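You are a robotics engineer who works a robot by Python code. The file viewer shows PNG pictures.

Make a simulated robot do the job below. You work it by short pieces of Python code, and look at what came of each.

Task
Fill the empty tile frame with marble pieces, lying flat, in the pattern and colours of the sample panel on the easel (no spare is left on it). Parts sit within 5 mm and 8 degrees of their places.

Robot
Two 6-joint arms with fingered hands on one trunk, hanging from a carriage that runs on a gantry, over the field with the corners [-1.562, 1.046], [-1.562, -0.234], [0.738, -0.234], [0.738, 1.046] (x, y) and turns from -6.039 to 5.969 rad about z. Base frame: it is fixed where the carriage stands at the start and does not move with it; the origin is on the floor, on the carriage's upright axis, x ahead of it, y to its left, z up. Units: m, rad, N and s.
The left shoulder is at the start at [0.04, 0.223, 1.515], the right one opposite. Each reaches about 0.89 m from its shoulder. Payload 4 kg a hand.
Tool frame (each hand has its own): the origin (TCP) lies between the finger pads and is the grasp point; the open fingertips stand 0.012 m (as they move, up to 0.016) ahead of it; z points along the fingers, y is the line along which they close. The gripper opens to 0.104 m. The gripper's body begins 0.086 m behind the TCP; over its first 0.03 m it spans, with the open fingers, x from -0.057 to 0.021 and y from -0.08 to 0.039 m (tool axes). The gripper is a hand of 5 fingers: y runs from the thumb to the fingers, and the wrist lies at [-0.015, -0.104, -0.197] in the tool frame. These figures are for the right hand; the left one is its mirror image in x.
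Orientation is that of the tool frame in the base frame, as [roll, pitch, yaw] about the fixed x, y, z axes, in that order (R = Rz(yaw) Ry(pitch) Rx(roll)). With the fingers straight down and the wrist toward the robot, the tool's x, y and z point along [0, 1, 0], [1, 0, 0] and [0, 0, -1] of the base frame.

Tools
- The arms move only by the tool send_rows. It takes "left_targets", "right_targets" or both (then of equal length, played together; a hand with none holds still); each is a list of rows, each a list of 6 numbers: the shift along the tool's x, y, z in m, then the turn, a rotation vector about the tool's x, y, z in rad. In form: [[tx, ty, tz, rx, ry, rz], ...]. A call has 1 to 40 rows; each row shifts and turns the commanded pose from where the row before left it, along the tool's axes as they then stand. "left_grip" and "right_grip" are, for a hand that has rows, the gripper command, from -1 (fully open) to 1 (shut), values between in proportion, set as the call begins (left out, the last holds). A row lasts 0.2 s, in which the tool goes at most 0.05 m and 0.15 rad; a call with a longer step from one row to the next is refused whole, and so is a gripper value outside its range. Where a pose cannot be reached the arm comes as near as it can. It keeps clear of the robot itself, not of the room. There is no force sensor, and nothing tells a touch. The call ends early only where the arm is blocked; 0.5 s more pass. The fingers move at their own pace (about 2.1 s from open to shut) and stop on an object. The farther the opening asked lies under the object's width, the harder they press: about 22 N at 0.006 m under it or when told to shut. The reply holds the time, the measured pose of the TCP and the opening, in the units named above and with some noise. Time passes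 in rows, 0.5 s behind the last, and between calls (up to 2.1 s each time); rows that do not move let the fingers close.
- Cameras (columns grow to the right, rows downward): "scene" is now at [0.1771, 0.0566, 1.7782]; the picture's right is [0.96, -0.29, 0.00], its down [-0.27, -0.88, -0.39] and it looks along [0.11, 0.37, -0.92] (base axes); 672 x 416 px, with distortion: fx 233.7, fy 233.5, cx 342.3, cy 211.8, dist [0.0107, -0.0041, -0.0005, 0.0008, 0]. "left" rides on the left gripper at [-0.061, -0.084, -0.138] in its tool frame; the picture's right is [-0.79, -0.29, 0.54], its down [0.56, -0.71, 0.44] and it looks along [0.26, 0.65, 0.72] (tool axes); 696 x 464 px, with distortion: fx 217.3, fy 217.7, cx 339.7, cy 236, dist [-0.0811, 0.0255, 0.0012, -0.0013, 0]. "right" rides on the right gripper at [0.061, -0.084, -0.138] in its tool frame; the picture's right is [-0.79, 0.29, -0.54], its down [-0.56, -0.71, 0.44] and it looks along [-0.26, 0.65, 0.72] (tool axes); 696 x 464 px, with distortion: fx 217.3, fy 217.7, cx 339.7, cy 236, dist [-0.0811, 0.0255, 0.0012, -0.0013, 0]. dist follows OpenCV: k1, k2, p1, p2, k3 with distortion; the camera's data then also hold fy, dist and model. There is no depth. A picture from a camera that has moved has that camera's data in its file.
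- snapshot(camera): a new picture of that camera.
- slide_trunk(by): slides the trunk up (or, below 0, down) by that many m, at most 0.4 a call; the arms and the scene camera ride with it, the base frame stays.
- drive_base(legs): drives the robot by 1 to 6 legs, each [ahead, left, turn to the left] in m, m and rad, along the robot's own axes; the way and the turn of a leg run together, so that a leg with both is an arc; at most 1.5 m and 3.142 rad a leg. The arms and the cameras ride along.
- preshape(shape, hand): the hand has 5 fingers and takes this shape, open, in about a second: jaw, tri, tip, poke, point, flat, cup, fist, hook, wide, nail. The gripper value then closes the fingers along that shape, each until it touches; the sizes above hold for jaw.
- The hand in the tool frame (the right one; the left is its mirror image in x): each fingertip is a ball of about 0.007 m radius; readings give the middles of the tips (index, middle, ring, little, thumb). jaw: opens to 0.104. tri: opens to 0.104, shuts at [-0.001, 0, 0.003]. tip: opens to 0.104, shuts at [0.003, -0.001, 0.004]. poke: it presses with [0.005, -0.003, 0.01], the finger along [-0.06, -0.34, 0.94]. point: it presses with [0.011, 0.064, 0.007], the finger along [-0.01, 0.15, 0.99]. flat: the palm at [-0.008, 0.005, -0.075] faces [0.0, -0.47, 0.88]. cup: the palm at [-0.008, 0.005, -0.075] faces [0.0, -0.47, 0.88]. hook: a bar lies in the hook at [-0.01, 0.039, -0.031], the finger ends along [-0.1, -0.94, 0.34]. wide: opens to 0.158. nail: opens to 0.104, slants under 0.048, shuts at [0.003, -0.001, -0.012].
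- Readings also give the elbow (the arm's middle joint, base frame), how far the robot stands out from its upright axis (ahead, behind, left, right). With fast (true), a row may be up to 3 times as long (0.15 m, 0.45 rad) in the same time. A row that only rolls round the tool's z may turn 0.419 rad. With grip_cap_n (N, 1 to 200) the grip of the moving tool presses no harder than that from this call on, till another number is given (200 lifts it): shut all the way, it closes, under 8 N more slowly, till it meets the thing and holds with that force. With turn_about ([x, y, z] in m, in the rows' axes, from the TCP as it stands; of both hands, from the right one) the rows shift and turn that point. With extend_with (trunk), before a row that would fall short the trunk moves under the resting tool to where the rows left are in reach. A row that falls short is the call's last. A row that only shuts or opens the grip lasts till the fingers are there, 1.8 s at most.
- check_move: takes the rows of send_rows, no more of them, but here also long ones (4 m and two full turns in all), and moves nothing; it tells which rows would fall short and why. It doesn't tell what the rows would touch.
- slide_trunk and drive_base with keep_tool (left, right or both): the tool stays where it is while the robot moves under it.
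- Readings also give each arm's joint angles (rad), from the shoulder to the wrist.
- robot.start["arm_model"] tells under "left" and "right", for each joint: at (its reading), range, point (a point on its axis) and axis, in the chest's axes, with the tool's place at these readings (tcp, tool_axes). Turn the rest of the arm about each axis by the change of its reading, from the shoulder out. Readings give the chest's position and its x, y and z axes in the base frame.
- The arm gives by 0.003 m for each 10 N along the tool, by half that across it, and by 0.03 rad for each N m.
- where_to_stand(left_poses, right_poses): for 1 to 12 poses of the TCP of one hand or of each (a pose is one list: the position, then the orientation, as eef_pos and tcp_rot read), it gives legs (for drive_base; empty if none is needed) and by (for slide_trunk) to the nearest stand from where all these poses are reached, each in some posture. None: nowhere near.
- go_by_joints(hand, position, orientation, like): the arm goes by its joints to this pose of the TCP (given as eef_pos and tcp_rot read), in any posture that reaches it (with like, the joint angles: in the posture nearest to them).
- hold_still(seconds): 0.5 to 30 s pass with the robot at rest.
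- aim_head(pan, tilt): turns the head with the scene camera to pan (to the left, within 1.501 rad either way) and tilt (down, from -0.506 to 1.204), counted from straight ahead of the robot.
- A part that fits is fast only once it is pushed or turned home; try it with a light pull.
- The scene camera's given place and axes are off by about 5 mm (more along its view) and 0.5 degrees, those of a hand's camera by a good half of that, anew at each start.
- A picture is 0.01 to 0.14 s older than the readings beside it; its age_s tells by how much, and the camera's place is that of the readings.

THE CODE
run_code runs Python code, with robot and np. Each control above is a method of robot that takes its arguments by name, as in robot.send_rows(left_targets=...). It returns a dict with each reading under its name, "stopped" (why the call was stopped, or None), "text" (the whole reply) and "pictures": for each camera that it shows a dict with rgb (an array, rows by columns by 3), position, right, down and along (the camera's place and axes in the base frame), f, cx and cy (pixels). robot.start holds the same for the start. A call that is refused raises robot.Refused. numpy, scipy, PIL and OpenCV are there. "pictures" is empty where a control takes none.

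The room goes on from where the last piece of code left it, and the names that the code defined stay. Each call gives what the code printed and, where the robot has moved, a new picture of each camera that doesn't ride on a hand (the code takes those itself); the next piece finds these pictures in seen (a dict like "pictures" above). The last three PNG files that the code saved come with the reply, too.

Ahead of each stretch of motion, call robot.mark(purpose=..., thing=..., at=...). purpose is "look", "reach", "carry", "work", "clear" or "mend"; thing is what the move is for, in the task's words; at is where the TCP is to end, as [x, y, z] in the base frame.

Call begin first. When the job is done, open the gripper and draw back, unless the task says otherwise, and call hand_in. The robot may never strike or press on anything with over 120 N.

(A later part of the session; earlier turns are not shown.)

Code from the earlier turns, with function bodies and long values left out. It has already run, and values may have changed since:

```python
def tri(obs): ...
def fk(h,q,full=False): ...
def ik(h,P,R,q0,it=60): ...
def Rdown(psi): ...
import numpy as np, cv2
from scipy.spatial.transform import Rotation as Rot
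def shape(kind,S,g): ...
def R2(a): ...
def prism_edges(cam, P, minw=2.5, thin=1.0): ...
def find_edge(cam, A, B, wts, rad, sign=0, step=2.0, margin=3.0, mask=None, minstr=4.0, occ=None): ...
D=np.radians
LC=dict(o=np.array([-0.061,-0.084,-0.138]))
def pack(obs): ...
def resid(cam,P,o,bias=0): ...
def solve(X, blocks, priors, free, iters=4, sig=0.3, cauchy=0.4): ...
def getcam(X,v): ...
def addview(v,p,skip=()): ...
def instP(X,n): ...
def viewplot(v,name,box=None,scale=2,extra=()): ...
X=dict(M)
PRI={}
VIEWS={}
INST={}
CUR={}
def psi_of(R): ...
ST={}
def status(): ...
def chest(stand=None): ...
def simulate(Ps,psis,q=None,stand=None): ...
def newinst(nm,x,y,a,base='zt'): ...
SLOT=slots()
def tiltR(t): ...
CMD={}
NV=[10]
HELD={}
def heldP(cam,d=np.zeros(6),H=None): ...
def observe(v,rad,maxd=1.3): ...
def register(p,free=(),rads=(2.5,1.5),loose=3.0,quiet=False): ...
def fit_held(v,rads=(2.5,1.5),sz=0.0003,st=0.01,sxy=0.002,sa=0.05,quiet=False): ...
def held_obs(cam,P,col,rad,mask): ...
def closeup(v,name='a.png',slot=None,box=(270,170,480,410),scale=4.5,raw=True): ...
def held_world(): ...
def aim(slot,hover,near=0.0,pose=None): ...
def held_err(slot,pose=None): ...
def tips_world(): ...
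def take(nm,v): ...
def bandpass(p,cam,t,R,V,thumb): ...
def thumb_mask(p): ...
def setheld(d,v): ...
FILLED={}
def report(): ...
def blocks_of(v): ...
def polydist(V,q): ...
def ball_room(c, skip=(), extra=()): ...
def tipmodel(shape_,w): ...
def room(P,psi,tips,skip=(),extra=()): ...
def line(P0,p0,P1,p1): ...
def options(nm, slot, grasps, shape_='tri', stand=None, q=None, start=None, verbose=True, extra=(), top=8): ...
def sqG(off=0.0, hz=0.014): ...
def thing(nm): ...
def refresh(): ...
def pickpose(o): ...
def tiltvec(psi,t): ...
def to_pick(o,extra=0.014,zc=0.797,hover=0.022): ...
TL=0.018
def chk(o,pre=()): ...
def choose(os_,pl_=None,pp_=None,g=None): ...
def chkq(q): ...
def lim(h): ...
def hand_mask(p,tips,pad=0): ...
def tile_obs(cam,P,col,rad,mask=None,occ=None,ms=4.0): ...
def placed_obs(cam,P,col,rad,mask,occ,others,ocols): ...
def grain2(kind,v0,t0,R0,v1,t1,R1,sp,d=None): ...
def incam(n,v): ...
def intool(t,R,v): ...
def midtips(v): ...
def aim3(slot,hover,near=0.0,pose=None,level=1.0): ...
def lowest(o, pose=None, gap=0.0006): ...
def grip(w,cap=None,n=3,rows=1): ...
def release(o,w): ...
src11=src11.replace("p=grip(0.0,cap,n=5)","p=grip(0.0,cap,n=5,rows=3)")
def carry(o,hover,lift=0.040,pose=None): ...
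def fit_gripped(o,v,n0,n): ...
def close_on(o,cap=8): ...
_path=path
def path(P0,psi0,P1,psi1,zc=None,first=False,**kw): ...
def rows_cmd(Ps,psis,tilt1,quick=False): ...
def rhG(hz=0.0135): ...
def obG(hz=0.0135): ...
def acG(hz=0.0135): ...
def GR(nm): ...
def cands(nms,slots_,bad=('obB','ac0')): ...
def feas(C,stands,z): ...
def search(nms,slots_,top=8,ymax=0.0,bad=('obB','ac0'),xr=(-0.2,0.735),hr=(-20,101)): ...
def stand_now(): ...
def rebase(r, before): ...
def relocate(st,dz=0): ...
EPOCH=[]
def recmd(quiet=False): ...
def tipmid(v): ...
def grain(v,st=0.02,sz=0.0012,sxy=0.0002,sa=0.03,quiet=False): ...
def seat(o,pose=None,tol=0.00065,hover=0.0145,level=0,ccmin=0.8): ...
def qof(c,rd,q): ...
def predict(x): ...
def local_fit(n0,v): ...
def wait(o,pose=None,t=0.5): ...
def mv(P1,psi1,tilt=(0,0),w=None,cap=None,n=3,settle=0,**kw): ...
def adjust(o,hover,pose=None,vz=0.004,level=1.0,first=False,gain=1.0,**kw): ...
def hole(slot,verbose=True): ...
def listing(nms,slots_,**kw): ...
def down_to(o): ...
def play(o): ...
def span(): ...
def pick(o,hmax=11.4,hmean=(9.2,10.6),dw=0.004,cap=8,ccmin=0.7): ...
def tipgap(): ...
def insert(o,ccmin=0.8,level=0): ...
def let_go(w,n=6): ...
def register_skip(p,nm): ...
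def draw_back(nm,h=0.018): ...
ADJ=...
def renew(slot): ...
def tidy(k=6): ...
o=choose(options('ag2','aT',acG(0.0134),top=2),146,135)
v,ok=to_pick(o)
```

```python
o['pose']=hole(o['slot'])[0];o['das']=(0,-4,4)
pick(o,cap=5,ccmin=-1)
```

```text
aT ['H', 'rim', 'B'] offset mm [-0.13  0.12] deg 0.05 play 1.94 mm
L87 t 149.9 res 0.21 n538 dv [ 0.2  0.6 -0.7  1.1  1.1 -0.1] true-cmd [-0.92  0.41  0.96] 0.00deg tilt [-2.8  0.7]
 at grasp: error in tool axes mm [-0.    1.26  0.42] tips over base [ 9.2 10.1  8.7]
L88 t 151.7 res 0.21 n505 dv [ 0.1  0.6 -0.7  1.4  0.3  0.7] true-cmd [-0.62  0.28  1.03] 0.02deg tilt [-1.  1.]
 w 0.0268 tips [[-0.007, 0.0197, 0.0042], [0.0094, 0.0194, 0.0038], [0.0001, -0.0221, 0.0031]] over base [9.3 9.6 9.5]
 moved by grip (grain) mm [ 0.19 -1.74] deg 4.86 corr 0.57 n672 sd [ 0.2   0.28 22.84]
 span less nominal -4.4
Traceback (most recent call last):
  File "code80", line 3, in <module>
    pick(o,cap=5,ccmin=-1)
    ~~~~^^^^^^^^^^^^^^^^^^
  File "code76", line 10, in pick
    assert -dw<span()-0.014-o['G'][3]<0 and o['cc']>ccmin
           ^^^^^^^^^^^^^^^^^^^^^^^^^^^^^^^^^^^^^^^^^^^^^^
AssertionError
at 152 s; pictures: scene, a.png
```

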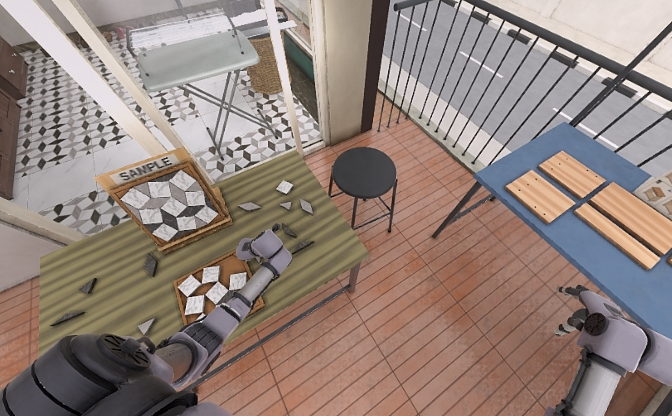

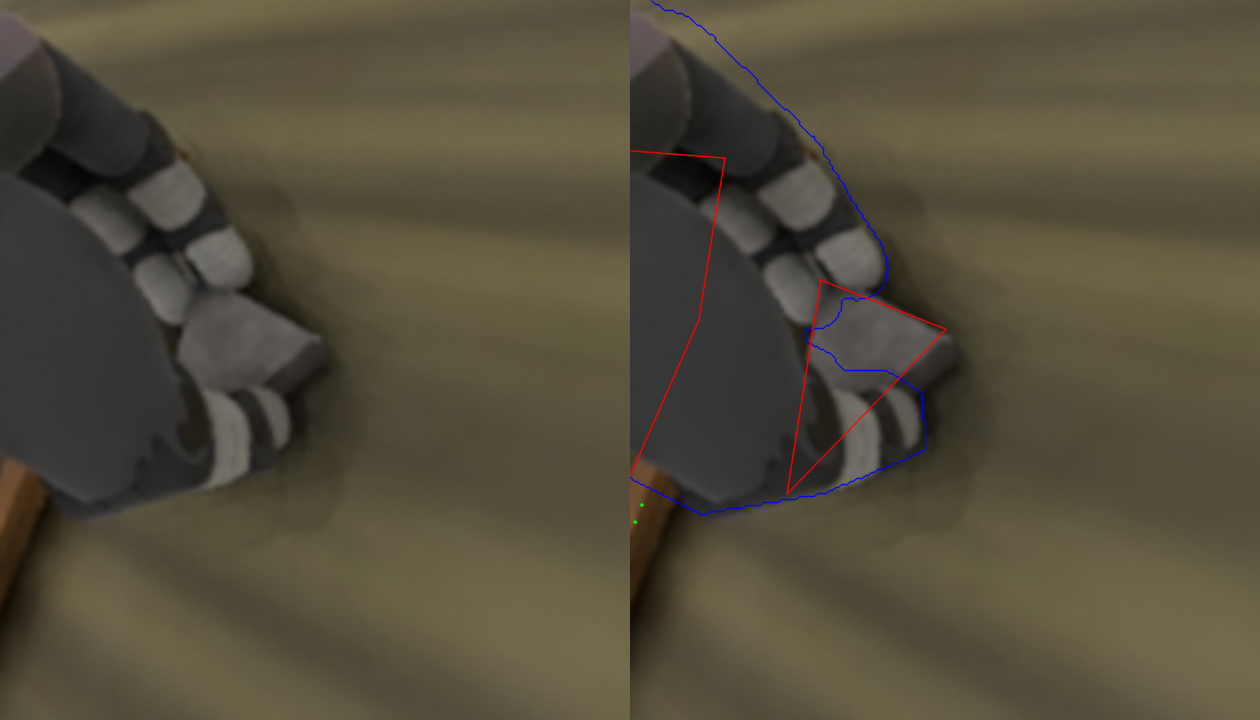

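```python
def tight(p): 
    m=hand_mask(p,p['rd']['left_fingertips'],0);return cv2.erode(m,cv2.getStructuringElement(cv2.MORPH_ELLIPSE,(5,5)))
def held_obs(cam,P,col,rad,mask,free_bg=False):
    obs=[]
    for i,j,typ in prism_edges(cam,P):
        if typ=='b': continue
        if typ=='s' and col=='d' and not free_bg: w,sg,ms=(0,1,0.3),1,2.0
        elif typ=='s' and free_bg: w,sg,ms=(1,1,0),0,4
        else: w,sg,ms=(1,0,0),-1,3
        e=find_edge(cam,P[i],P[j],w,rad,sg,step=1.5,margin=2.5,mask=mask,minstr=ms)
        if e is not None: e.update(i=i,j=j,w=0.6 if typ=='t' else 1,typ=typ,b=1 if (col!='d' and not(typ=='s' and free_bg)) else 0);obs.append(e)
    return obs
def edge_gripped(o,rads=(3,2,1.5)):
    v,n0,n=o['vg'],o['n0'],o['n'];cam=getcam(X,v);m=tight(VIEWS[v]);nm=[n+a for a in 'xya']
    for a in 'xya': X[n+a]=X[n0+a]
    sh=-0.0012*np.array([np.cos(ST['psi']),np.sin(ST['psi'])]);X[n+'x']+=sh[0];X[n+'y']+=sh[1]
    pri={n+'x':(X[n+'x'],0.002),n+'y':(X[n+'y'],0.002),n+'a':(X[n+'a'],0.06)}
    for rad in rads:
        ob=pack(held_obs(cam,instP(X,n),INST[n][1],rad,m));sd,res=solve(X,[(nm,lambda X:resid(cam,instP(X,n),ob,X['Lbias']),ob['w'])],pri,nm,3)
    print(' moved by grip (edges) mm',np.round([(X[n+a]-X[n0+a])*1000 for a in 'xy'],2),'deg %.2f'%np.degrees(X[n+'a']-X[n0+'a']),'res %.2f n%d'%(np.median(np.abs(res)),len(res)),'sd',np.round([sd[a]*1000 for a in nm],2))
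    CUR[o['nm']]=n;take(o['nm'],v);VIEWS[v]['held']=dict(HELD);VIEWS[v]['hobs']=ob
edge_gripped(o);closeup(o['vg'],'a.png',box=(300,230,420,350),scale=5)
t,R=intool(HELD['t'],HELD['R'],o['vg']);V=shape('ac',X['S'],X['g']);Vt=(np.c_[V,np.zeros(3)]@R.T+t)[:,:2][::-1]
print('ball gaps',[round((polydist(Vt,np.array(ST['rd']['left_fingertips'][k][:2]))-0.007)*1000,2) for k in (0,1,4)])
```

```text
moved by grip (edges) mm [-0.63 -0.88] deg -1.32 res 0.09 n39 sd [0.12 0.12 8.58]
ball gaps [np.float64(-1.78), np.float64(-2.56), np.float64(-1.72)]
at 152 s; pictures: a.png
```

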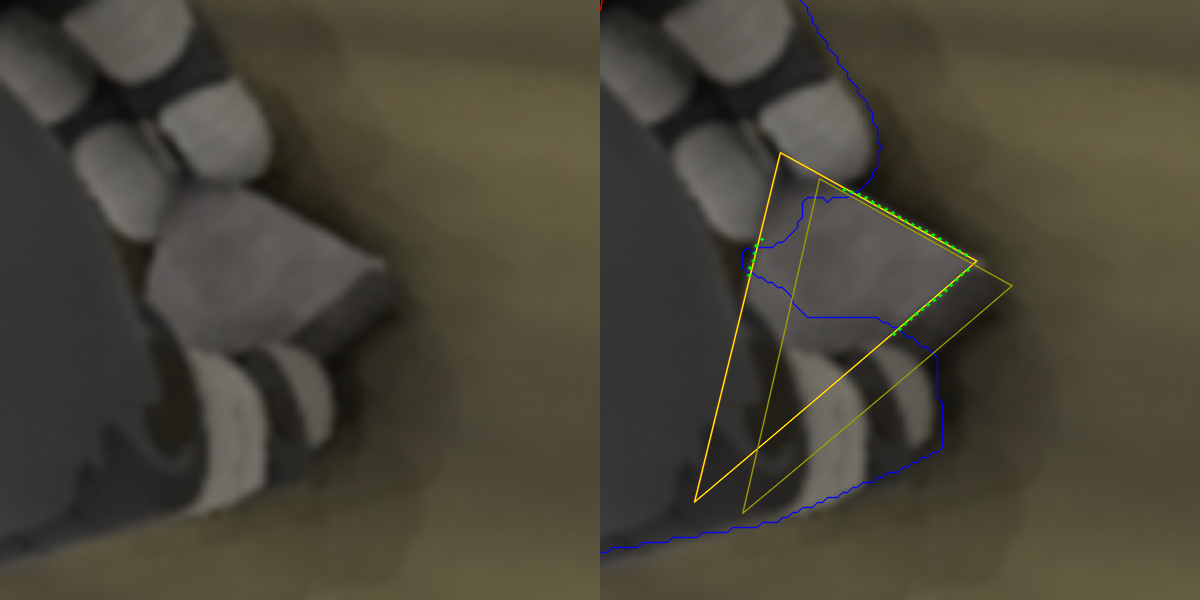

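```python
i0=src11.index('def grain2');i1=src11.index('def incam')
g2=src11[i0:i1].replace("    return d,np.corrcoef","    ST['H']=H\n    return d,np.corrcoef").replace("m0,m1=[thumb_mask(c.p) if c.p.get('low') else c.p['mask'] for c in (c0,c1)]","m0,m1=[thumb_mask(c.p) if (c.p.get('low') and kind=='sq') else (tight(c.p) if c.p.get('low') else c.p['mask']) for c in (c0,c1)]")
exec(g2)
def grain(v,st=0.025,sz=0.001,sxy=0.0003,sa=0.03,quiet=False):
    v0,t0,R0=HELD['ref'];VIEWS[v]['low']=True
    dt=(tipmid(v)-tipmid(v0))*0.7+[0,0,0.0003];t1=t0+LC['R']@dt;sp=np.array([sxy,sxy,sz,st,st,sa])
    d=np.r_[R0.T@(HELD['t']-t1),Rot.from_matrix(R0.T@HELD['R']).as_rotvec()]
    if np.allclose(HELD['t'],t0): d[:3]=0
    d,cc,k,sd=grain2(HELD['kind'],v0,t0,R0,v,t1,R0,sp,d);H=ST['H']
    if not quiet: print(' grain: tips moved',np.round((tipmid(v)-tipmid(v0))*1000,1),'rest mm',np.round(d[:3]*1000,2),'deg',np.round(np.degrees(d[3:]),2),'corr %.2f n%d'%(cc,k),'sd',np.round(sd*1000,1))
    if HELD['kind']!='sq':
        if cc<0.7: d=np.zeros(6);H=np.diag(1/sp**2)
        cam=getcam(X,v);m=tight(VIEWS[v]);Hd=dict(HELD,t=t1,R=R0);dg=d.copy()
        for rad in (2,1.3):
            ob=pack(held_obs(cam,heldP(cam,d,Hd),HELD['col'],rad,m,True))
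            if ob is None: break
            f=lambda d:resid(cam,heldP(cam,d,Hd),ob,X['Lbias'])
            for it in range(3):
                r=f(d);J=np.stack([(f(d+e)-r)/1e-5 for e in np.eye(6)*1e-5],1);w=(ob['w']/0.6)**2/(1+(r/0.4)**2)
                H2=H+J.T@(J*w[:,None]);d=d-np.linalg.solve(H2,J.T@(r*w)+H@(d-dg))
            VIEWS[v]['hobs']=ob
        if ob is not None:
            if not quiet: print(' +edges: rest mm',np.round(d[:3]*1000,2),'deg',np.round(np.degrees(d[3:]),2),'res %.2f n%d'%(np.median(np.abs(r)),len(r)),'sd',np.round(np.sqrt(np.diag(np.linalg.inv(H2)))*1000,1))
            if len(r)>20 and np.median(np.abs(r))<0.25: cc=max(cc,0.85)
    d[:3]+=R0.T@(t1-t0);return d,cc
def carry(o,hover,lift=0.040,pose=None):
    near=o['pl']-o['pp'];Pt,pst=aim(o['slot'],hover+0.0004,near,pose)
    robot.mark(purpose='carry',thing=thing(o['nm']),at=(Pt+ST['TP']-CMD['P']-[0,0,hover-0.009]).tolist())
    zc=CMD['P'][2]+lift
    p=mv(Pt,pst,tilt=R2(pst-CMD['psi'])@CMD['R'][:2,2],zc=zc,up=0.027,down=0.004,vz=0.01,n=6,settle=1)
    v=register(p);d,cc=grain(v);setheld(d,v);return v,held_err(o['slot'],pose),cc
v,e,cc=carry(o,0.0155,pose=o['pose']);closeup(v,'b.png',slot=o['slot'],box=(290,215,430,355),scale=5);print(lowest(o,o['pose']),play(o))
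```

```text
L89 t 154.1 res 0.16 n617 dv [ 0.2  0.  -0.   0.6  1.2  1.1] true-cmd [0.59 1.26 0.62] -0.10deg tilt [ 0.3 -5.7]
 grain: tips moved [ 0.1 -0.3  0. ] rest mm [-0.42 -0.05  0.57] deg [ 0.28  0.1  -0.96] corr 0.94 n629 sd [ 0.1  0.3  0.4 15.3 19.7 12.8]
 +edges: rest mm [-0.43 -0.03  0.58] deg [ 0.37 -0.18 -0.4 ] res 0.19 n36 sd [ 0.1  0.3  0.4 11.6 18.  10.3]
 held vs aT dx,dy mm [1.39 1.12] deg -0.52 bottom corners over floor [16.1 15.8 15.4]
0.010776359488206499 0.0008195956684619264
at 154 s; pictures: scene, b.png
```

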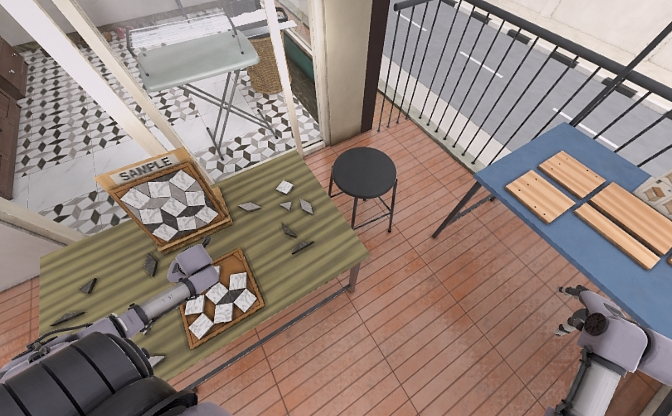

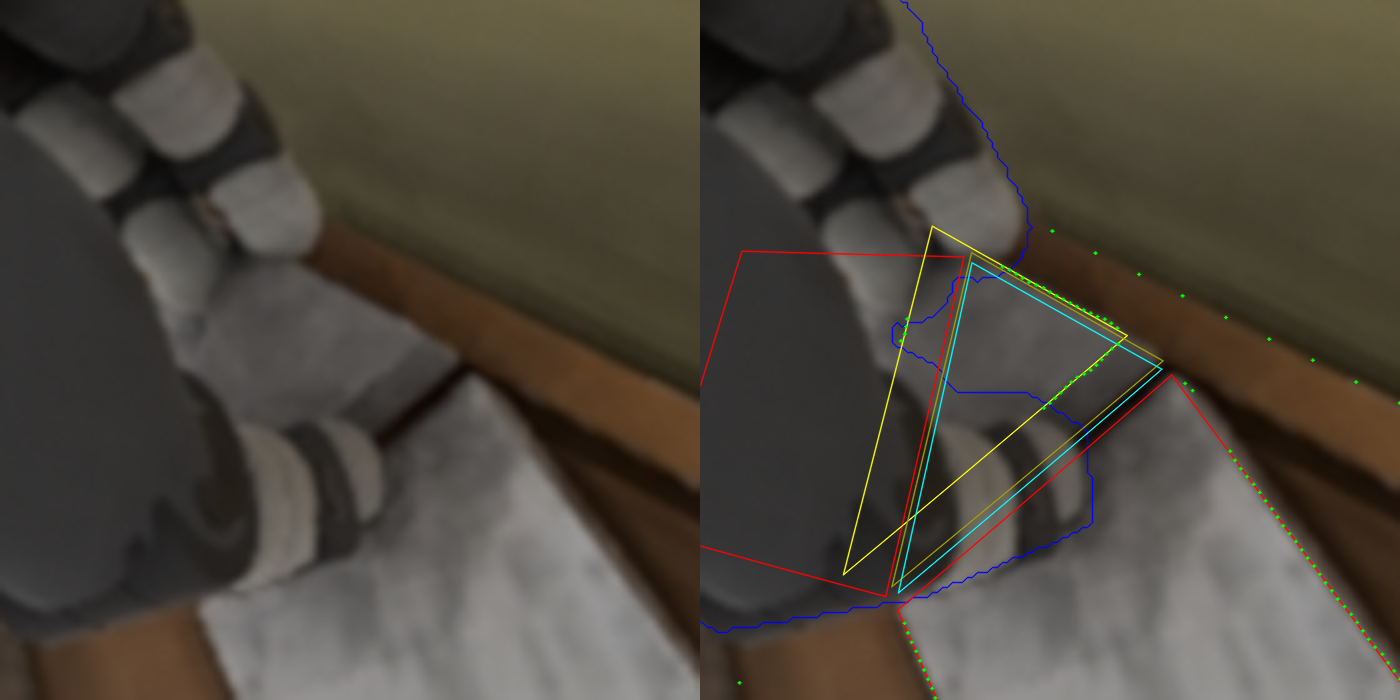

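```python
def inward(slot,d):
    p_=hole(slot,False)[0];return p_+np.r_[d*np.cos(p_[2]),d*np.sin(p_[2]),0]
def insert(o,ccmin=0.8,level=0,gap=0.0007,box=(290,215,430,355),scale=5):
    pose=o['pose'];e=held_err(o['slot'],pose)
    for k in range(3):
        t,R,a=held_world();h=t[2]-X['th']-X['zf'];pl_=play(o);print(' play %.2f'%(pl_*1000))
        if pl_>0.0009 and np.abs(e[:2]).max()<0.0012 and h<0.0168: break
        v,e,cc=adjust(o,0.014,pose,level=level,gain=0.85);assert cc>ccmin
    assert play(o)>0.0007
    hv=lowest(o,pose,gap=gap);v,e,cc=adjust(o,hv,pose,first=True,level=0,gain=0.7)
    print(' play %.2f tip gap %.2f'%(play(o)*1000,tipgap()*1000));closeup(v,'b.png',slot=o['slot'],box=box,scale=scale);assert cc>ccmin
o['pose']=inward('aT',0.0008);insert(o)
```

```text
held vs aT dx,dy mm [1.39 1.92] deg -0.52 bottom corners over floor [16.1 15.8 15.4]
 play 0.82
L90 t 155.0 res 0.16 n613 dv [-0.2  0.3 -0.4 -0.2  0.   0.9] true-cmd [0.78 1.19 0.89] -0.04deg tilt [-1.  -4.8]
 grain: tips moved [-0.7 -0.5 -0.1] rest mm [-0.55 -0.12  0.72] deg [ 0.63 -0.72 -0.3 ] corr 0.93 n641 sd [ 0.1  0.3  0.4 15.4 19.8 11.7]
 +edges: rest mm [-0.6  -0.08  0.66] deg [ 1.06 -0.46  0.35] res 0.31 n37 sd [ 0.1  0.3  0.4 11.8 18.1 10.1]
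 held vs aT dx,dy mm [0.88 0.78] deg 0.73 bottom corners over floor [14.9 14.6 13.8]
 play 1.00
L91 t 155.9 res 0.17 n608 dv [-0.1  0.5  0.6 -1.3  1.7  1.5] true-cmd [-0.26  1.34  0.83] -0.06deg tilt [-1.3 -5.1]
 grain: tips moved [-0.7 -0.5 -0.1] rest mm [-0.4  -0.14  1.06] deg [ 0.93  0.18 -1.11] corr 0.93 n638 sd [ 0.1  0.3  0.4 15.8 19.8 12.5]
 +edges: rest mm [-0.39 -0.12  1.08] deg [ 1.02 -0.1  -0.54] res 0.23 n39 sd [ 0.1  0.3  0.4 11.7 17.9 10.5]
 held vs aT dx,dy mm [-0.83  0.25] deg -0.70 bottom corners over floor [11.9 11.9 11.1]
 play 0.95 tip gap 1.17
at 156 s; pictures: scene, b.png
```

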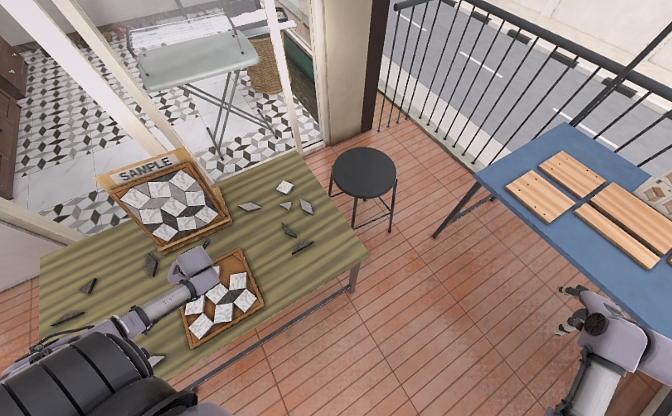

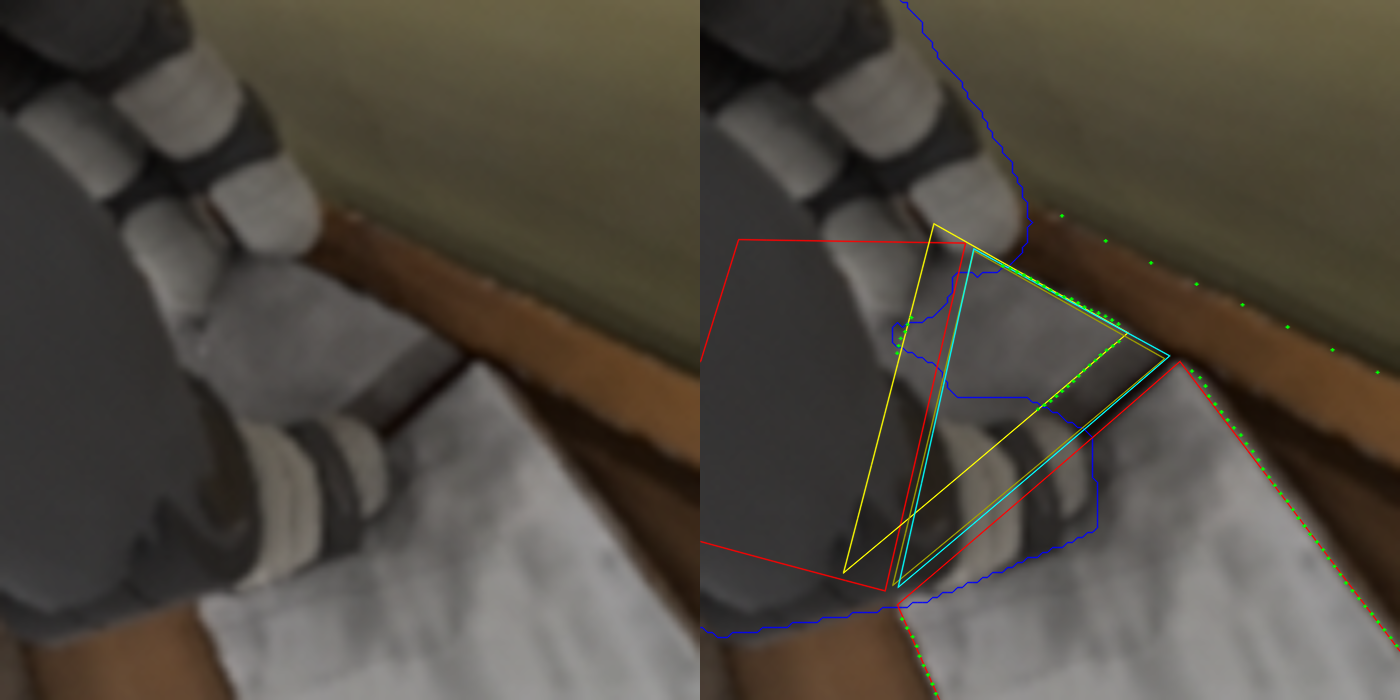

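```python
_grain=grain
def grain(v,**kw):
    if HELD['kind'] in('ac','ob'): kw=dict(dict(sz=0.0003,sxy=0.0006),**kw)
    return _grain(v,**kw)
d,cc=grain(ST['v']);setheld(d,ST['v']);held_err('aT',o['pose']);print(play(o))
v,e,cc=adjust(o,lowest(o,o['pose'],gap=0.0005),o['pose'],level=0,gain=0.9,first=True)
print(' play %.2f tip gap %.2f'%(play(o)*1000,tipgap()*1000));closeup(v,'b.png',slot=o['slot'],box=(290,215,430,355),scale=5)
```

```text
grain: tips moved [-0.7 -0.5 -0.1] rest mm [-0.47 -0.8   0.16] deg [ 0.76  0.16 -1.19] corr 0.93 n635 sd [ 0.1  0.3  0.3 15.7 19.5 12.9]
 +edges: rest mm [-0.46 -0.77  0.17] deg [ 0.67 -0.06 -0.6 ] res 0.22 n38 sd [ 0.1  0.2  0.3 11.5 18.  10.7]
 held vs aT dx,dy mm [-1.53  0.32] deg -0.75 bottom corners over floor [11.  10.9 10.4]
0.00027742637813349446
L92 t 156.8 res 0.16 n638 dv [ 0.   1.7 -0.7  0.1 -1.   0. ] true-cmd [0.11 1.55 0.39] 0.08deg tilt [ 1.9 -0.4]
 grain: tips moved [-0.  -0.  -0.3] rest mm [-0.45 -0.31  0.04] deg [ 1.03 -0.08 -1.09] corr 0.94 n635 sd [ 0.1  0.3  0.3 14.4 18.4 11.5]
 +edges: rest mm [-0.47 -0.29  0.07] deg [ 1.04 -0.39 -0.52] res 0.34 n38 sd [ 0.1  0.2  0.3 11.4 17.4 10.1]
 held vs aT dx,dy mm [0.24 0.02] deg 0.14 bottom corners over floor [10.2 10.3  9.3]
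 play 1.41 tip gap 0.33
at 157 s; pictures: scene, b.png
```

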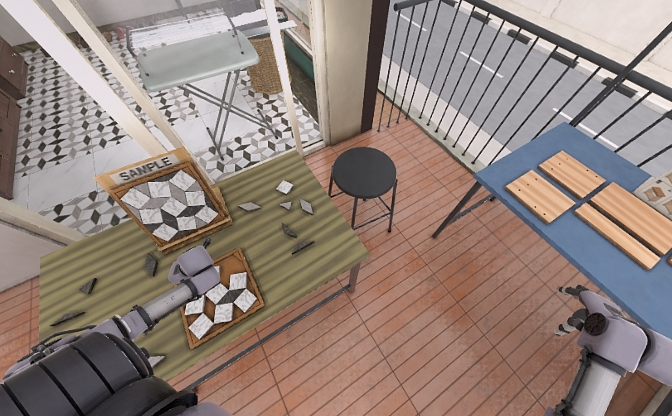

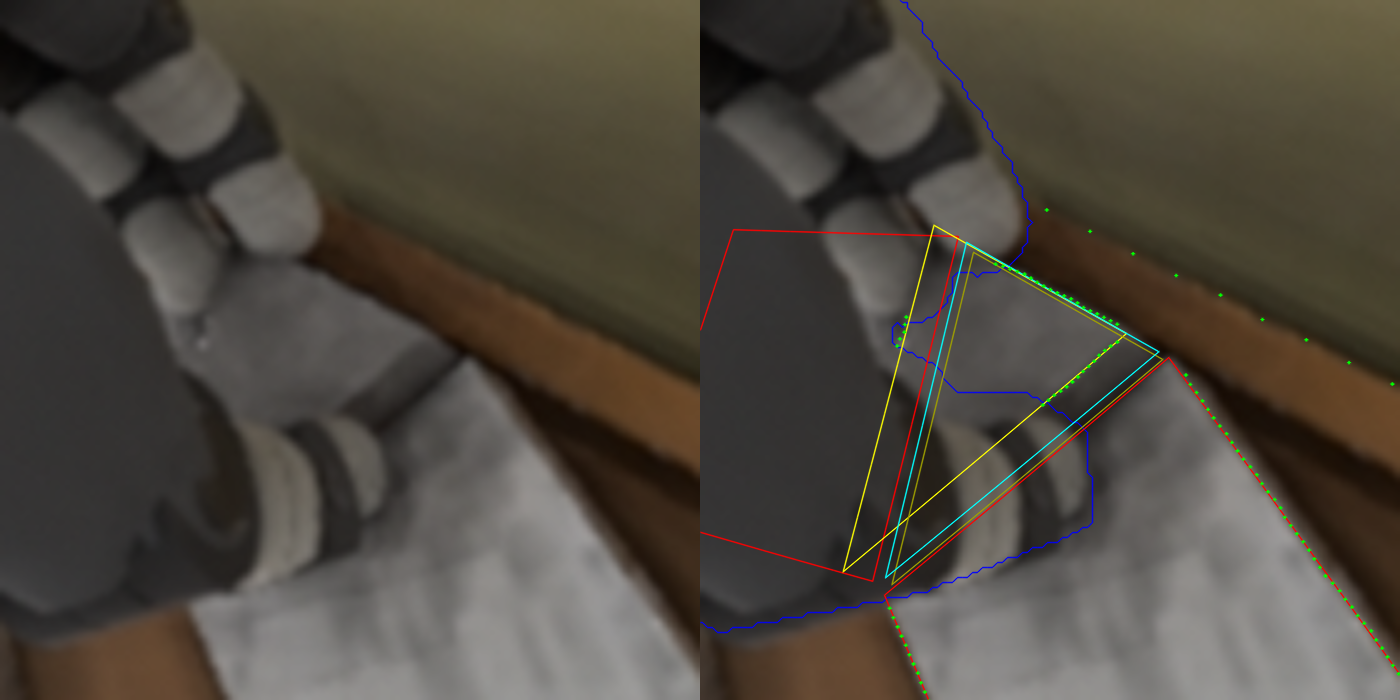

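```python
v=release(o,0.036);closeup(v,'a.png',slot=o['slot'],box=(290,215,430,355),scale=5)
```

```text
L93 t 158.3 res 0.16 n643 dv [ 0.   1.8 -0.8 -0.  -1.   0.2] true-cmd [-0.01  1.56  0.5 ] 0.09deg tilt [ 1.7 -0.5]
 moved on release mm [-1.26  0.1 ] deg -3.39 corr 0.75 n664
 free fit: height mm 0.92 (2.09) tilt deg [-0.1  3.6] [2.6 3.3] corr 0.78
at 158 s; pictures: scene, a.png
```

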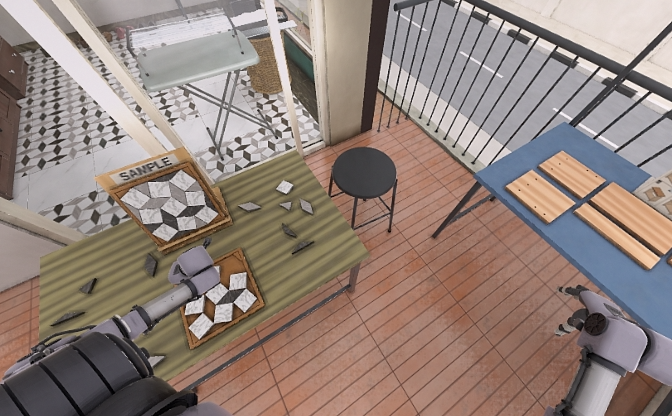

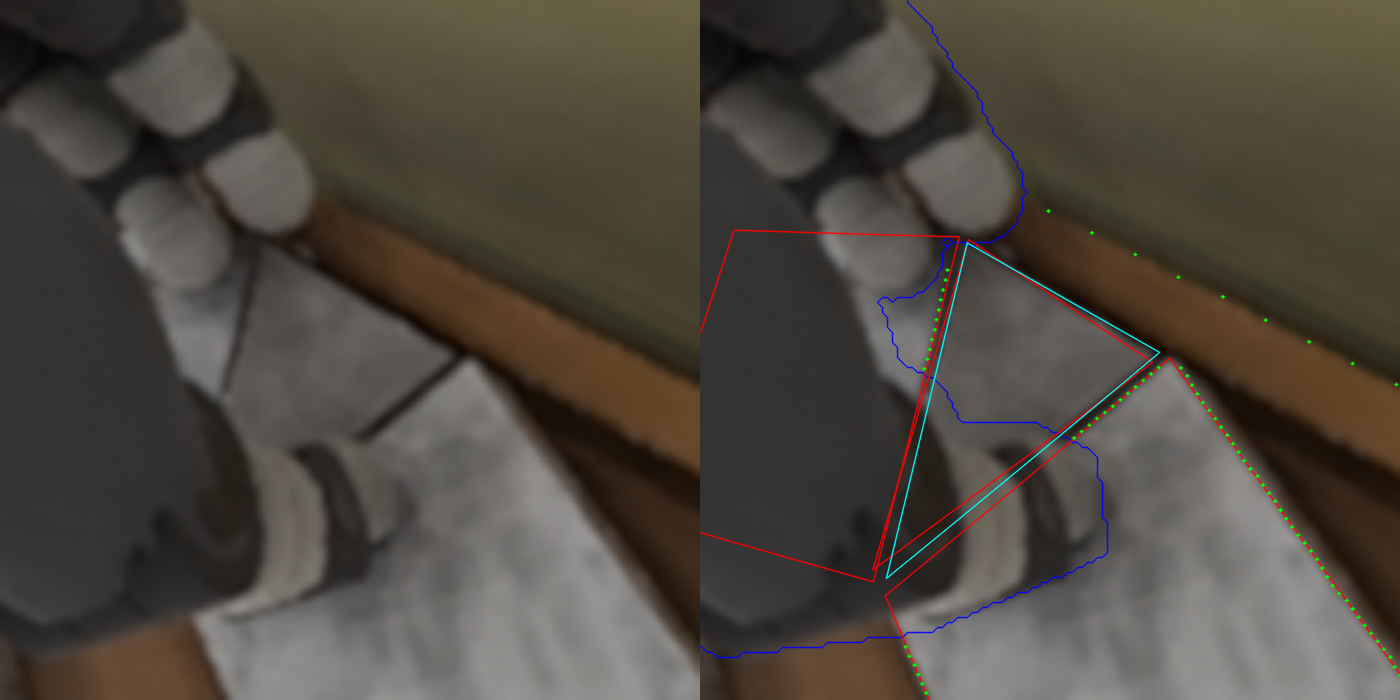

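```python
def loosen(nm):
    n=CUR[nm]
    for a_,s_ in (('x',0.002),('y',0.002),('a',0.06)): PRI[n+a_]=(X[n+a_],s_)
    VIEWS[ST['v']]['skip'].discard(nm)
def finish(o,box=(270,170,480,410),scale=3):
    if INST[o['nm']][1]=='g': loosen(o['nm'])
    renew(o['slot']);VIEWS[ST['v']]['inst']=dict(CUR);v=draw_back(o['nm'])
    for v_ in list(VIEWS)[-2:]: observe(v_,2.2)
    tidy(2);report();closeup(v,'a.png',slot=o['slot'],box=box,scale=scale)
finish(o)
left=[s for s in SLOT if s not in FILLED]
_=search(['I','rg2','rg3','ag3','od2','od3'],['s22','UR','aR','oR','oT'],xr=(0.2,0.736),ymax=0.14,hr=(-50,101),top=10,bad=('ac0',))
```

```text
L94 t 159.9 res 0.17 n691 dv [ 0.9 -0.2 -0.4  0.7 -0.3  0.8] true-cmd [-0.38  0.02  0.4 ] 0.12deg tilt [ 2.1 -1.1]
 since release mm [0.03 0.14] deg 0.50 corr 0.63 n754
s11 A dx,dy mm [0.1  0.38] deg 0.30
s02 B dx,dy mm [-1.08  0.43] deg 0.12
s00 C dx,dy mm [ 0.35 -0.41] deg -0.37
s10 D dx,dy mm [-0.67 -0.16] deg -0.37
s21 G dx,dy mm [0.26 0.2 ] deg -0.23
s01 E dx,dy mm [-0.58  0.92] deg -0.45
s12 H dx,dy mm [0.37 0.33] deg 0.10
s20 F dx,dy mm [ 0.17 -0.6 ] deg -0.40
LR rd3 dx,dy mm [-1.75 -0.62] deg -1.65
aT ag2 dx,dy mm [-0.15 -0.35] deg -0.54
4.91 [0.38, -0.015, 0.0, 1.372] I>s22 rg3>UR ag3>aR od2>oT od3>oR
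4.91 [0.38, -0.015, 10.0, 1.347] I>s22 rg3>UR ag3>aR od2>oT od3>oR
4.91 [0.44, -0.015, 20.0, 1.347] I>s22 rg3>UR ag3>aR od2>oT od3>oR
4.91 [0.2, 0.135, -30.0, 1.372] I>s22 rg3>UR ag3>aR od2>oT od3>oR
4.91 [0.32, 0.015, -10.0, 1.372] I>s22 rg3>UR ag3>aR od2>oT od3>oR
4.91 [0.35, 0.015, 0.0, 1.372] I>s22 rg3>UR ag3>aR od2>oT od3>oR
4.91 [0.41, -0.015, 10.0, 1.372] I>s22 rg3>UR ag3>aR od2>oT od3>oR
4.91 [0.44, -0.015, 20.0, 1.372] I>s22 rg3>UR ag3>aR od2>oT od3>oR
4.91 [0.47, -0.015, 20.0, 1.372] I>s22 rg3>UR ag3>aR od2>oT od3>oR
4.91 [0.53, -0.015, 30.0, 1.372] I>s22 rg3>UR ag3>aR od2>oT od3>oR
at 160 s; pictures: scene, a.png
```

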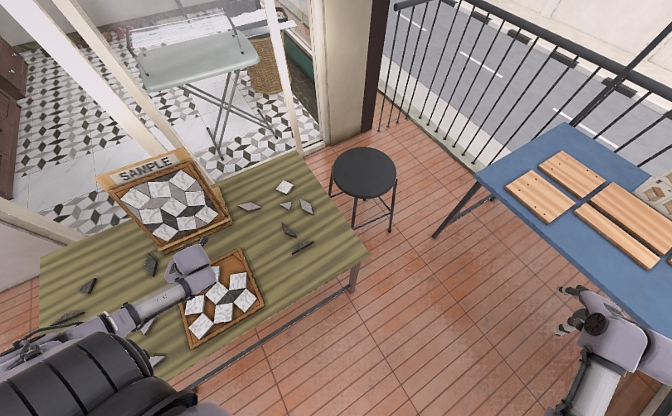

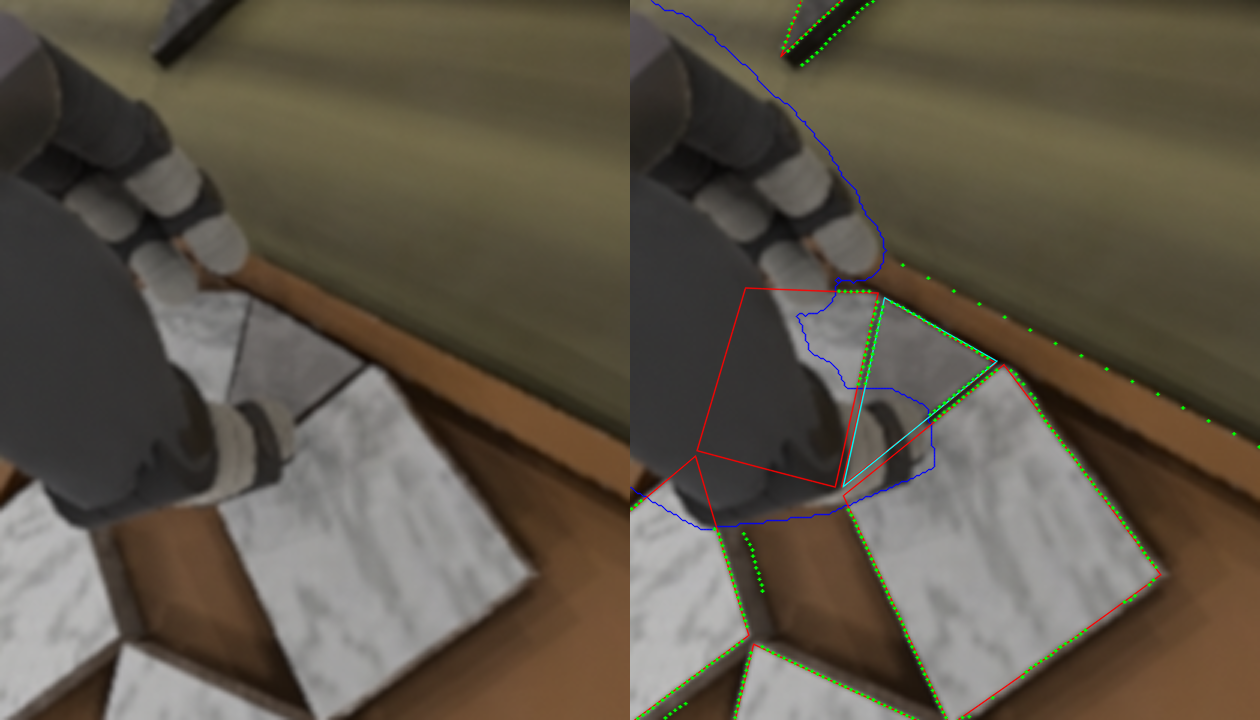

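```python
def placed_obs(cam,P,col,rad,mask,occ,others,ocols):
    obs=[];n=len(P)//2
    for i,j,typ in prism_edges(cam,P,minw=3.4 if col=='w' else 2.5,thin=0.6):
        a,b=P[i%n,:2],P[j%n,:2];e_=b-a;q=(a+b)/2+0.005*np.array([e_[1],-e_[0]])/np.linalg.norm(e_)
        nb=[c for Q,c in zip(others,ocols) if polydist(Q[:len(Q)//2,:2],q)<0];bb=1 if (typ!='b' and col!='d') else 0
        if nb:
            if typ=='b' or col=='d': continue
            e=find_edge(cam,P[i],P[j],(1,0,0),rad,-1,mask=mask,minstr=6 if col=='w' else 3);wt=0.4;bb={'w':-1.6,'g':-0.8,'d':0.3}[nb[0]]
        elif typ=='b':
            e=find_edge(cam,P[i],P[j],(0,1,1),rad,1,mask=mask,occ=occ,minstr=5);wt=0.3
        elif col=='d':
            if typ=='s': e=find_edge(cam,P[i],P[j],(0,1,1),rad,1,mask=mask,minstr=8);wt=0.5
            else: e=find_edge(cam,P[i],P[j],(1,0,0),rad,-1,mask=mask,minstr=4);wt=0.4
        else:
            e=find_edge(cam,P[i],P[j],(1,0,0),rad,-1,mask=mask,minstr=6 if col=='w' else 4);wt={'t':0.15 if col=='w' else 0.4,'i':0.7,'s':1.0}[typ]
        if e is not None: e.update(i=i,j=j,w=wt,typ=typ,b=bb);obs.append(e)
    return obs
tidy(2);report()
qn=np.array([0.1,0.4,1.3,0,-0.9,0.])
for st in ((0.53,-0.015,D(30),1.367),(0.47,-0.02,D(20),1.367),(0.40,-0.015,D(8),1.367)):
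    print(st);c1,R1_=chest(st);p_,r_=fk('left',qn);start=(c1+R1_@p_,psi_of(R1_@r_))
    listing(['I','rg2','rg3','ag3','od2','od3'],['s22','UR','aR','oR','oT'],stand=st,q=qn,start=start)
```

```text
s11 A dx,dy mm [0.11 0.38] deg 0.30
s02 B dx,dy mm [-0.71  0.62] deg -0.02
s00 C dx,dy mm [ 0.35 -0.41] deg -0.37
s10 D dx,dy mm [-0.66 -0.15] deg -0.36
s21 G dx,dy mm [0.26 0.2 ] deg -0.23
s01 E dx,dy mm [-0.58  0.92] deg -0.45
s12 H dx,dy mm [0.13 0.41] deg 0.19
s20 F dx,dy mm [ 0.17 -0.6 ] deg -0.40
LR rd3 dx,dy mm [-1.75 -0.62] deg -1.66
aT ag2 dx,dy mm [-0.31 -0.45] deg -0.63
(0.53, -0.015, np.float64(0.5235987755982988), 1.367)
I s22 sq0 30>23 tr6.0 m0.26 sv0.064 r49.0 | sq0 30>-67 tr7.8 m0.36 sv0.064 r49.0 | sq0 30>113 tr8.0 m0.07 sv0.064 r49.0
rg2 UR rh67 31>-22 tr5.2 m0.15 sv0.066 r156.0 | rh112 76>23 tr6.4 m0.12 sv0.079 r154.3
rg3 UR rh-67 30>23 tr6.5 m0.10 sv0.086 r49.0 | rh-112 -15>-22 tr7.7 m0.15 sv0.068 r32.2
ag3 aR ac2 16>56 tr6.1 m0.12 sv0.077 r19.9
od2 oR obB 15>0 tr5.1 m0.17 sv0.098 r68.5
od2 oT obB 15>90 tr6.8 m0.17 sv0.098 r68.5
od3 oR obB -89>0 tr11.3 m0.08 sv0.088 r11.1
od3 oT obB -89>90 tr14.9 m0.08 sv0.088 r11.1
(0.47, -0.02, np.float64(0.3490658503988659), 1.367)
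I s22 sq0 30>23 tr6.2 m0.24 sv0.046 r49.0 | sq0 30>-67 tr7.8 m0.46 sv0.046 r49.0 | sq0 30>113 tr8.2 m0.11 sv0.046 r49.0
rg2 UR rh67 31>-22 tr5.2 m0.11 sv0.067 r156.0 | rh112 76>23 tr6.4 m0.11 sv0.060 r154.3 | rh67 31>158 tr7.7 m0.10 sv0.086 r156.0
rg3 UR rh-67 30>23 tr6.1 m0.12 sv0.065 r49.0 | rh-112 -15>-22 tr7.0 m0.11 sv0.067 r32.2
ag3 aR ac2 16>56 tr5.8 m0.13 sv0.081 r19.9
od2 oR obB 15>0 tr4.5 m0.21 sv0.098 r68.5
od2 oT obB 15>90 tr6.2 m0.27 sv0.098 r68.5
od3 oR obB -89>0 tr10.9 m0.20 sv0.087 r11.1
od3 oT obB -89>90 tr14.4 m0.20 sv0.087 r11.1
(0.4, -0.015, np.float64(0.13962634015954636), 1.367)
rg2 UR rh67 31>-22 tr5.7 m0.07 sv0.055 r156.0 | rh112 76>23 tr6.7 m0.11 sv0.044 r154.3
rg3 UR rh-67 30>23 tr5.9 m0.11 sv0.044 r49.0 | rh-112 -15>-22 tr6.7 m0.07 sv0.062 r32.2
ag3 aR ac2 16>56 tr5.7 m0.16 sv0.090 r19.9
od2 oR obB 15>0 tr4.4 m0.19 sv0.099 r68.5
od2 oT obB 15>90 tr6.0 m0.31 sv0.099 r68.5
od3 oR obB -89>0 tr10.8 m0.19 sv0.086 r11.1
od3 oT obB -89>90 tr13.9 m0.31 sv0.086 r11.1
at 160 s; pictures: none, as the robot has not moved
```

```python
def premove(st,P,psi,w=None):
    c0,R0_=chest();c1,R1_=chest(st);Pq=c0+R0_@R1_.T@(np.array(P)-c1);psq=psi-st[2]+np.arctan2(R0_[1,0],R0_[0,0])
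    return Pq,psq
st=(0.49,-0.02,D(23),stand_now()[3]);n=CUR['I']
Pq,psq=premove(st,[X[n+'x'],X[n+'y'],0.80],X[n+'a']);print(Pq,np.degrees(psq))
Ps,pss=_path(CMD['P'],CMD['psi'],Pq,psq,zc=0.802);print(simulate(Ps,pss));print(robot.check_move(left_targets=rows_cmd(Ps,pss,tiltvec(psq,TL))[0])['text'][:150])
robot.mark(purpose='reach',thing=thing('I'),at=[X[n+'x'],X[n+'y'],0.759])
p=mv(Pq,psq,tilt=tiltvec(psq,TL),w=0.072,zc=0.802,n=3);v=register(p);recmd()
v=relocate(st);EPOCH.append(list(VIEWS).index(v));VIEWS[v]['cmd']=dict(CMD);viewplot(v,'a.png');
```

```text
[0.89968996 0.47285567 0.8       ] 34.07598104774344
{'q': array([ 0.4320493 ,  0.30156986,  0.94429318,  0.32250583, -0.75594084, -0.07433505]), 'margin': np.float64(0.44081090602440676), 'sv': np.float64(0.08432606124883711), 'travel': np.float64(6.559956134369315), 'step': np.float64(0.2031585413937838)}
every row is in reach
left fingertips at the last pose, as now bent (base frame): [[0.925, 0.481, 0.798], [0.914, 0.496, 0.798], [0.878, 0.49, 0.857],
L95 t 164.1 res 0.17 n167 dv [ 0.3  0.3 -1.1  1.3 -1.   1.1] true-cmd [-0.73  0.61  1.42] -0.13deg tilt [-0.6  4. ]
 command frame shifted [-0.   0.2  0.2  0.2  0.  -0.3]
L96 dv [-0.1  0.5  0.6  2.7 -0.3  1. ] stand [ 0.488 -0.018  0.405  1.367] TCP [0.8562 0.626  0.8011] psi 30.5 None
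at 166 s; pictures: scene, a.png
```

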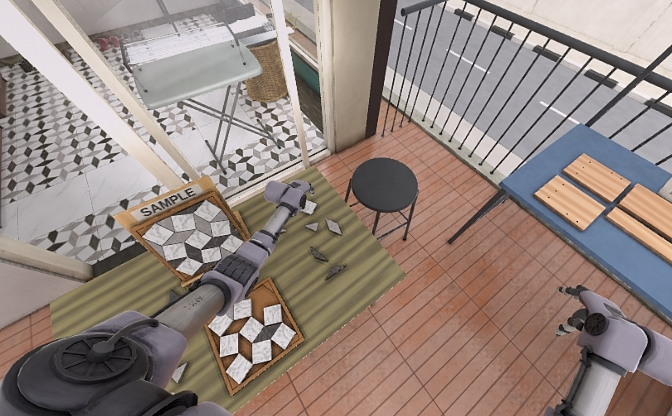

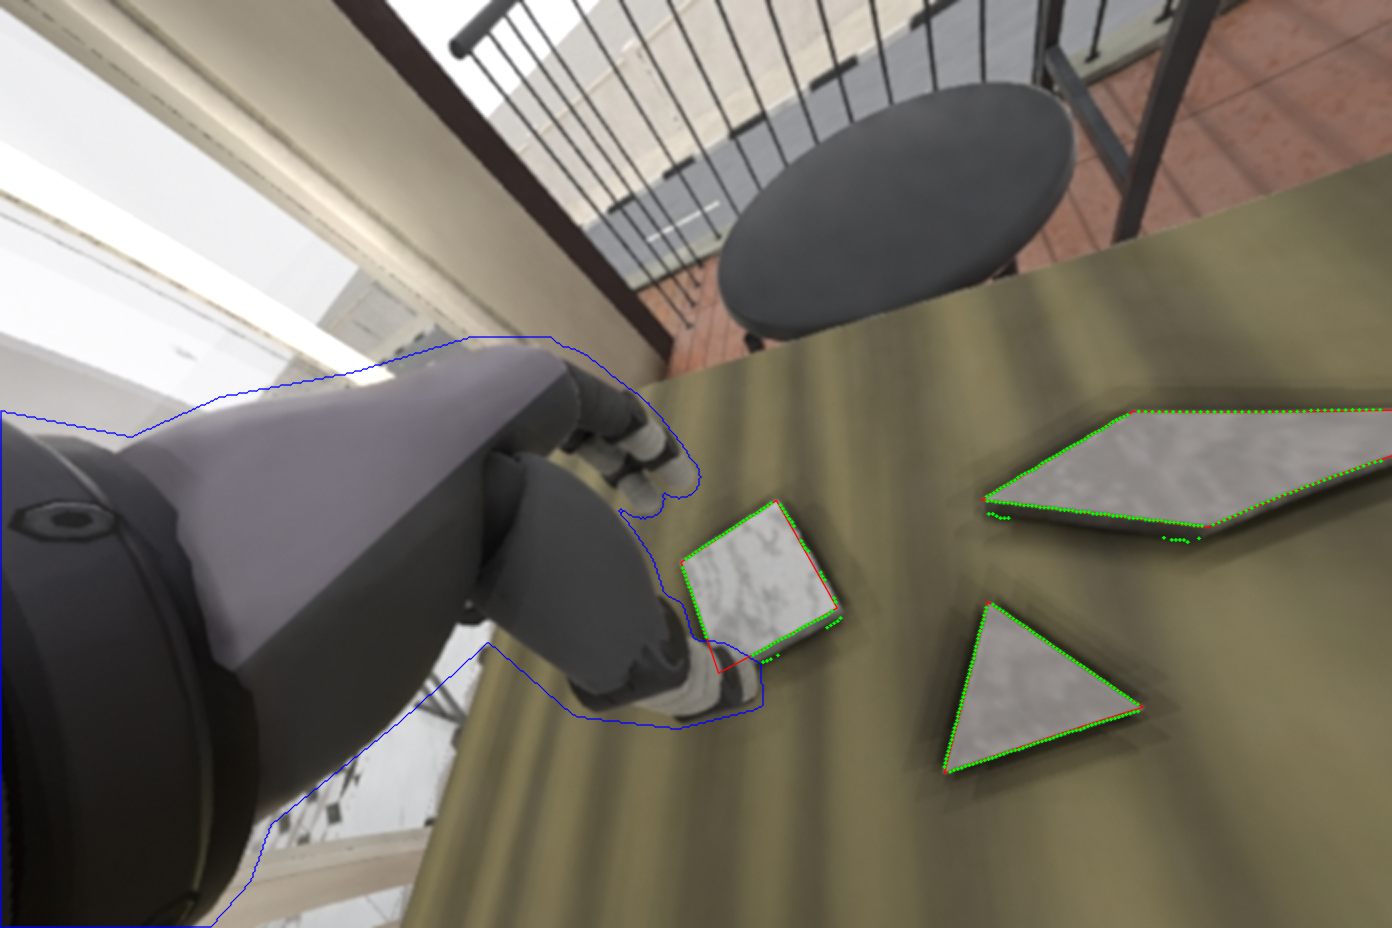

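```python
cS,cL=getcam(X,'S2').d(),getcam(X,'L2').d()
for a,b in (((259.5,120),(111,151.5)),((330.5,106.5),(198.5,52)),((342.5,186),(330,127))): print(tri([(cS,a),(cL,b)]))
def easel_gap(Ps,pss,q=None,stand=None):
    c,Rch=chest(stand);q=ST['q'].copy() if q is None else q.copy();best=(9,None)
    E=np.array([(x,y0+(y1-y0)*t,z0+(z1-z0)*t) for x in np.linspace(0.3,0.61,16) for (y0,z0,y1,z1) in ((0.555,0.746,0.57,0.79),(0.585,0.79,0.70,1.04)) for t in np.linspace(0,1,14)])
    for P,ps in zip(Ps,pss):
        q,e,sv=ik('left',Rch.T@(P-c),Rch.T@Rdown(ps),q,25);_,_,ax,pt=fk('left',q,True);pt=pt@Rch.T+c;R=Rdown(ps)
        S_=[(pt[2]+(pt[4]-pt[2])*t,0.065) for t in np.linspace(0,1,6)]+[(pt[5],0.06),(pt[4]+(pt[4]-pt[5])*0,0.06),(P+R@[0.015,-0.104,-0.197],0.065),(P+R@[0.017,-0.05,-0.135],0.06),(P+R@[0.018,0.005,-0.07],0.055),(P+R@[-0.061,-0.084,-0.138],0.035),(P+R@[0,0.045,-0.01],0.025),(P+R@[0,-0.045,-0.01],0.025)]
        for k,(s_,r_) in enumerate(S_):
            g=np.linalg.norm(E-s_,axis=1).min()-r_
            if g<best[0]: best=(round(g,3),k)
    return best
def chk2(o):
    a=line(np.r_[CMD['P'][:2],0.797],CMD['psi'],o['Pp']+[0,0,0.022],o['pp']);b=line(o['Pp']+[0,0,0.04],o['pp'],o['Pl']+[0,0,0.02],o['pl'])
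    Ps=np.r_[a[0],[o['Pp']],b[0],[o['Pl']]];pss=np.r_[a[1],o['pp'],b[1],o['pl']];g=easel_gap(Ps,pss);print('easel gap',g);return chk(o) and g[0]>0.02
o=choose(options('I','s22',sqG(-0.001,0.0125),top=3),-67.5,30);o['vh']=ST['v'];local_fit(CUR['I'],ST['v']);refresh()
assert chk2(o)
pick(o,hmean=(8.5,10.4))
v,e,cc=carry(o,0.015);closeup(v,'b.png',slot=o['slot'],scale=3);print(lowest(o));recmd()
```

```text
(array([0.32185791, 0.74894755, 1.04397408]), [0.0014053157594550408, 0.0014053157594548747])
(array([0.59488853, 0.74144983, 1.04367075]), [0.0009312428349698275, 0.0009312428349699944])
(array([0.57935094, 0.5569095 , 0.78370064]), [0.006883146846911871, 0.006883146846911685])
0 I s22 sq0 pick 30 place 23 travel 4.1 margin 0.25 sv 0.051 step 0.30 ['48.3', 'ag3', '0'] ['-4.6', 'rim', '4.6']
1 I s22 sq0 pick 30 place -67 travel 5.8 margin 0.43 sv 0.051 step 0.29 ['48.3', 'ag3', '0'] ['-1.0', 'rim', '1.3']
2 I s22 sq0 pick 30 place 113 travel 6.1 margin 0.09 sv 0.051 step 0.34 ['48.3', 'ag3', '0'] ['-4.0', 'rim', '4.0']
easel gap (np.float64(0.04), 13)
11 every row is in reach
L97 t 167.8 res 0.22 n412 dv [-0.3 -0.9 -0.4  1.5 -0.7 -0.3] true-cmd [0.01 1.04 1.51] 0.15deg tilt [3.7 2.1]
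 at grasp: error in tool axes mm [ 0.08  0.78 -0.35] tips over base [9.9 9.6 8.2]
L98 t 170.2 res 0.24 n327 dv [-0.4 -0.7 -0.8 -0.5 -1.1  0.4] true-cmd [0.03 0.69 0.86] 0.24deg tilt [2.9 0.8]
 w 0.0527 tips [[-0.0086, 0.0334, 0.004], [0.0095, 0.0326, 0.004], [0.0, -0.0344, 0.0027]] over base [8.9 8.9 8.8]
 moved by grip (grain) mm [-0.22 -0.54] deg 0.10 corr 0.86 n2920 sd [0.07 0.04 2.5 ]
 span less nominal -4.5
Traceback (most recent call last):
  File "code89", line 19, in <module>
    pick(o,hmean=(8.5,10.4))
    ~~~~^^^^^^^^^^^^^^^^^^^^
  File "code76", line 10, in pick
    assert -dw<span()-0.014-o['G'][3]<0 and o['cc']>ccmin
           ^^^^^^^^^^^^^^^^^^^^^^^^^^^^^^^^^^^^^^^^^^^^^^
AssertionError
at 170 s; pictures: scene, a.png
```

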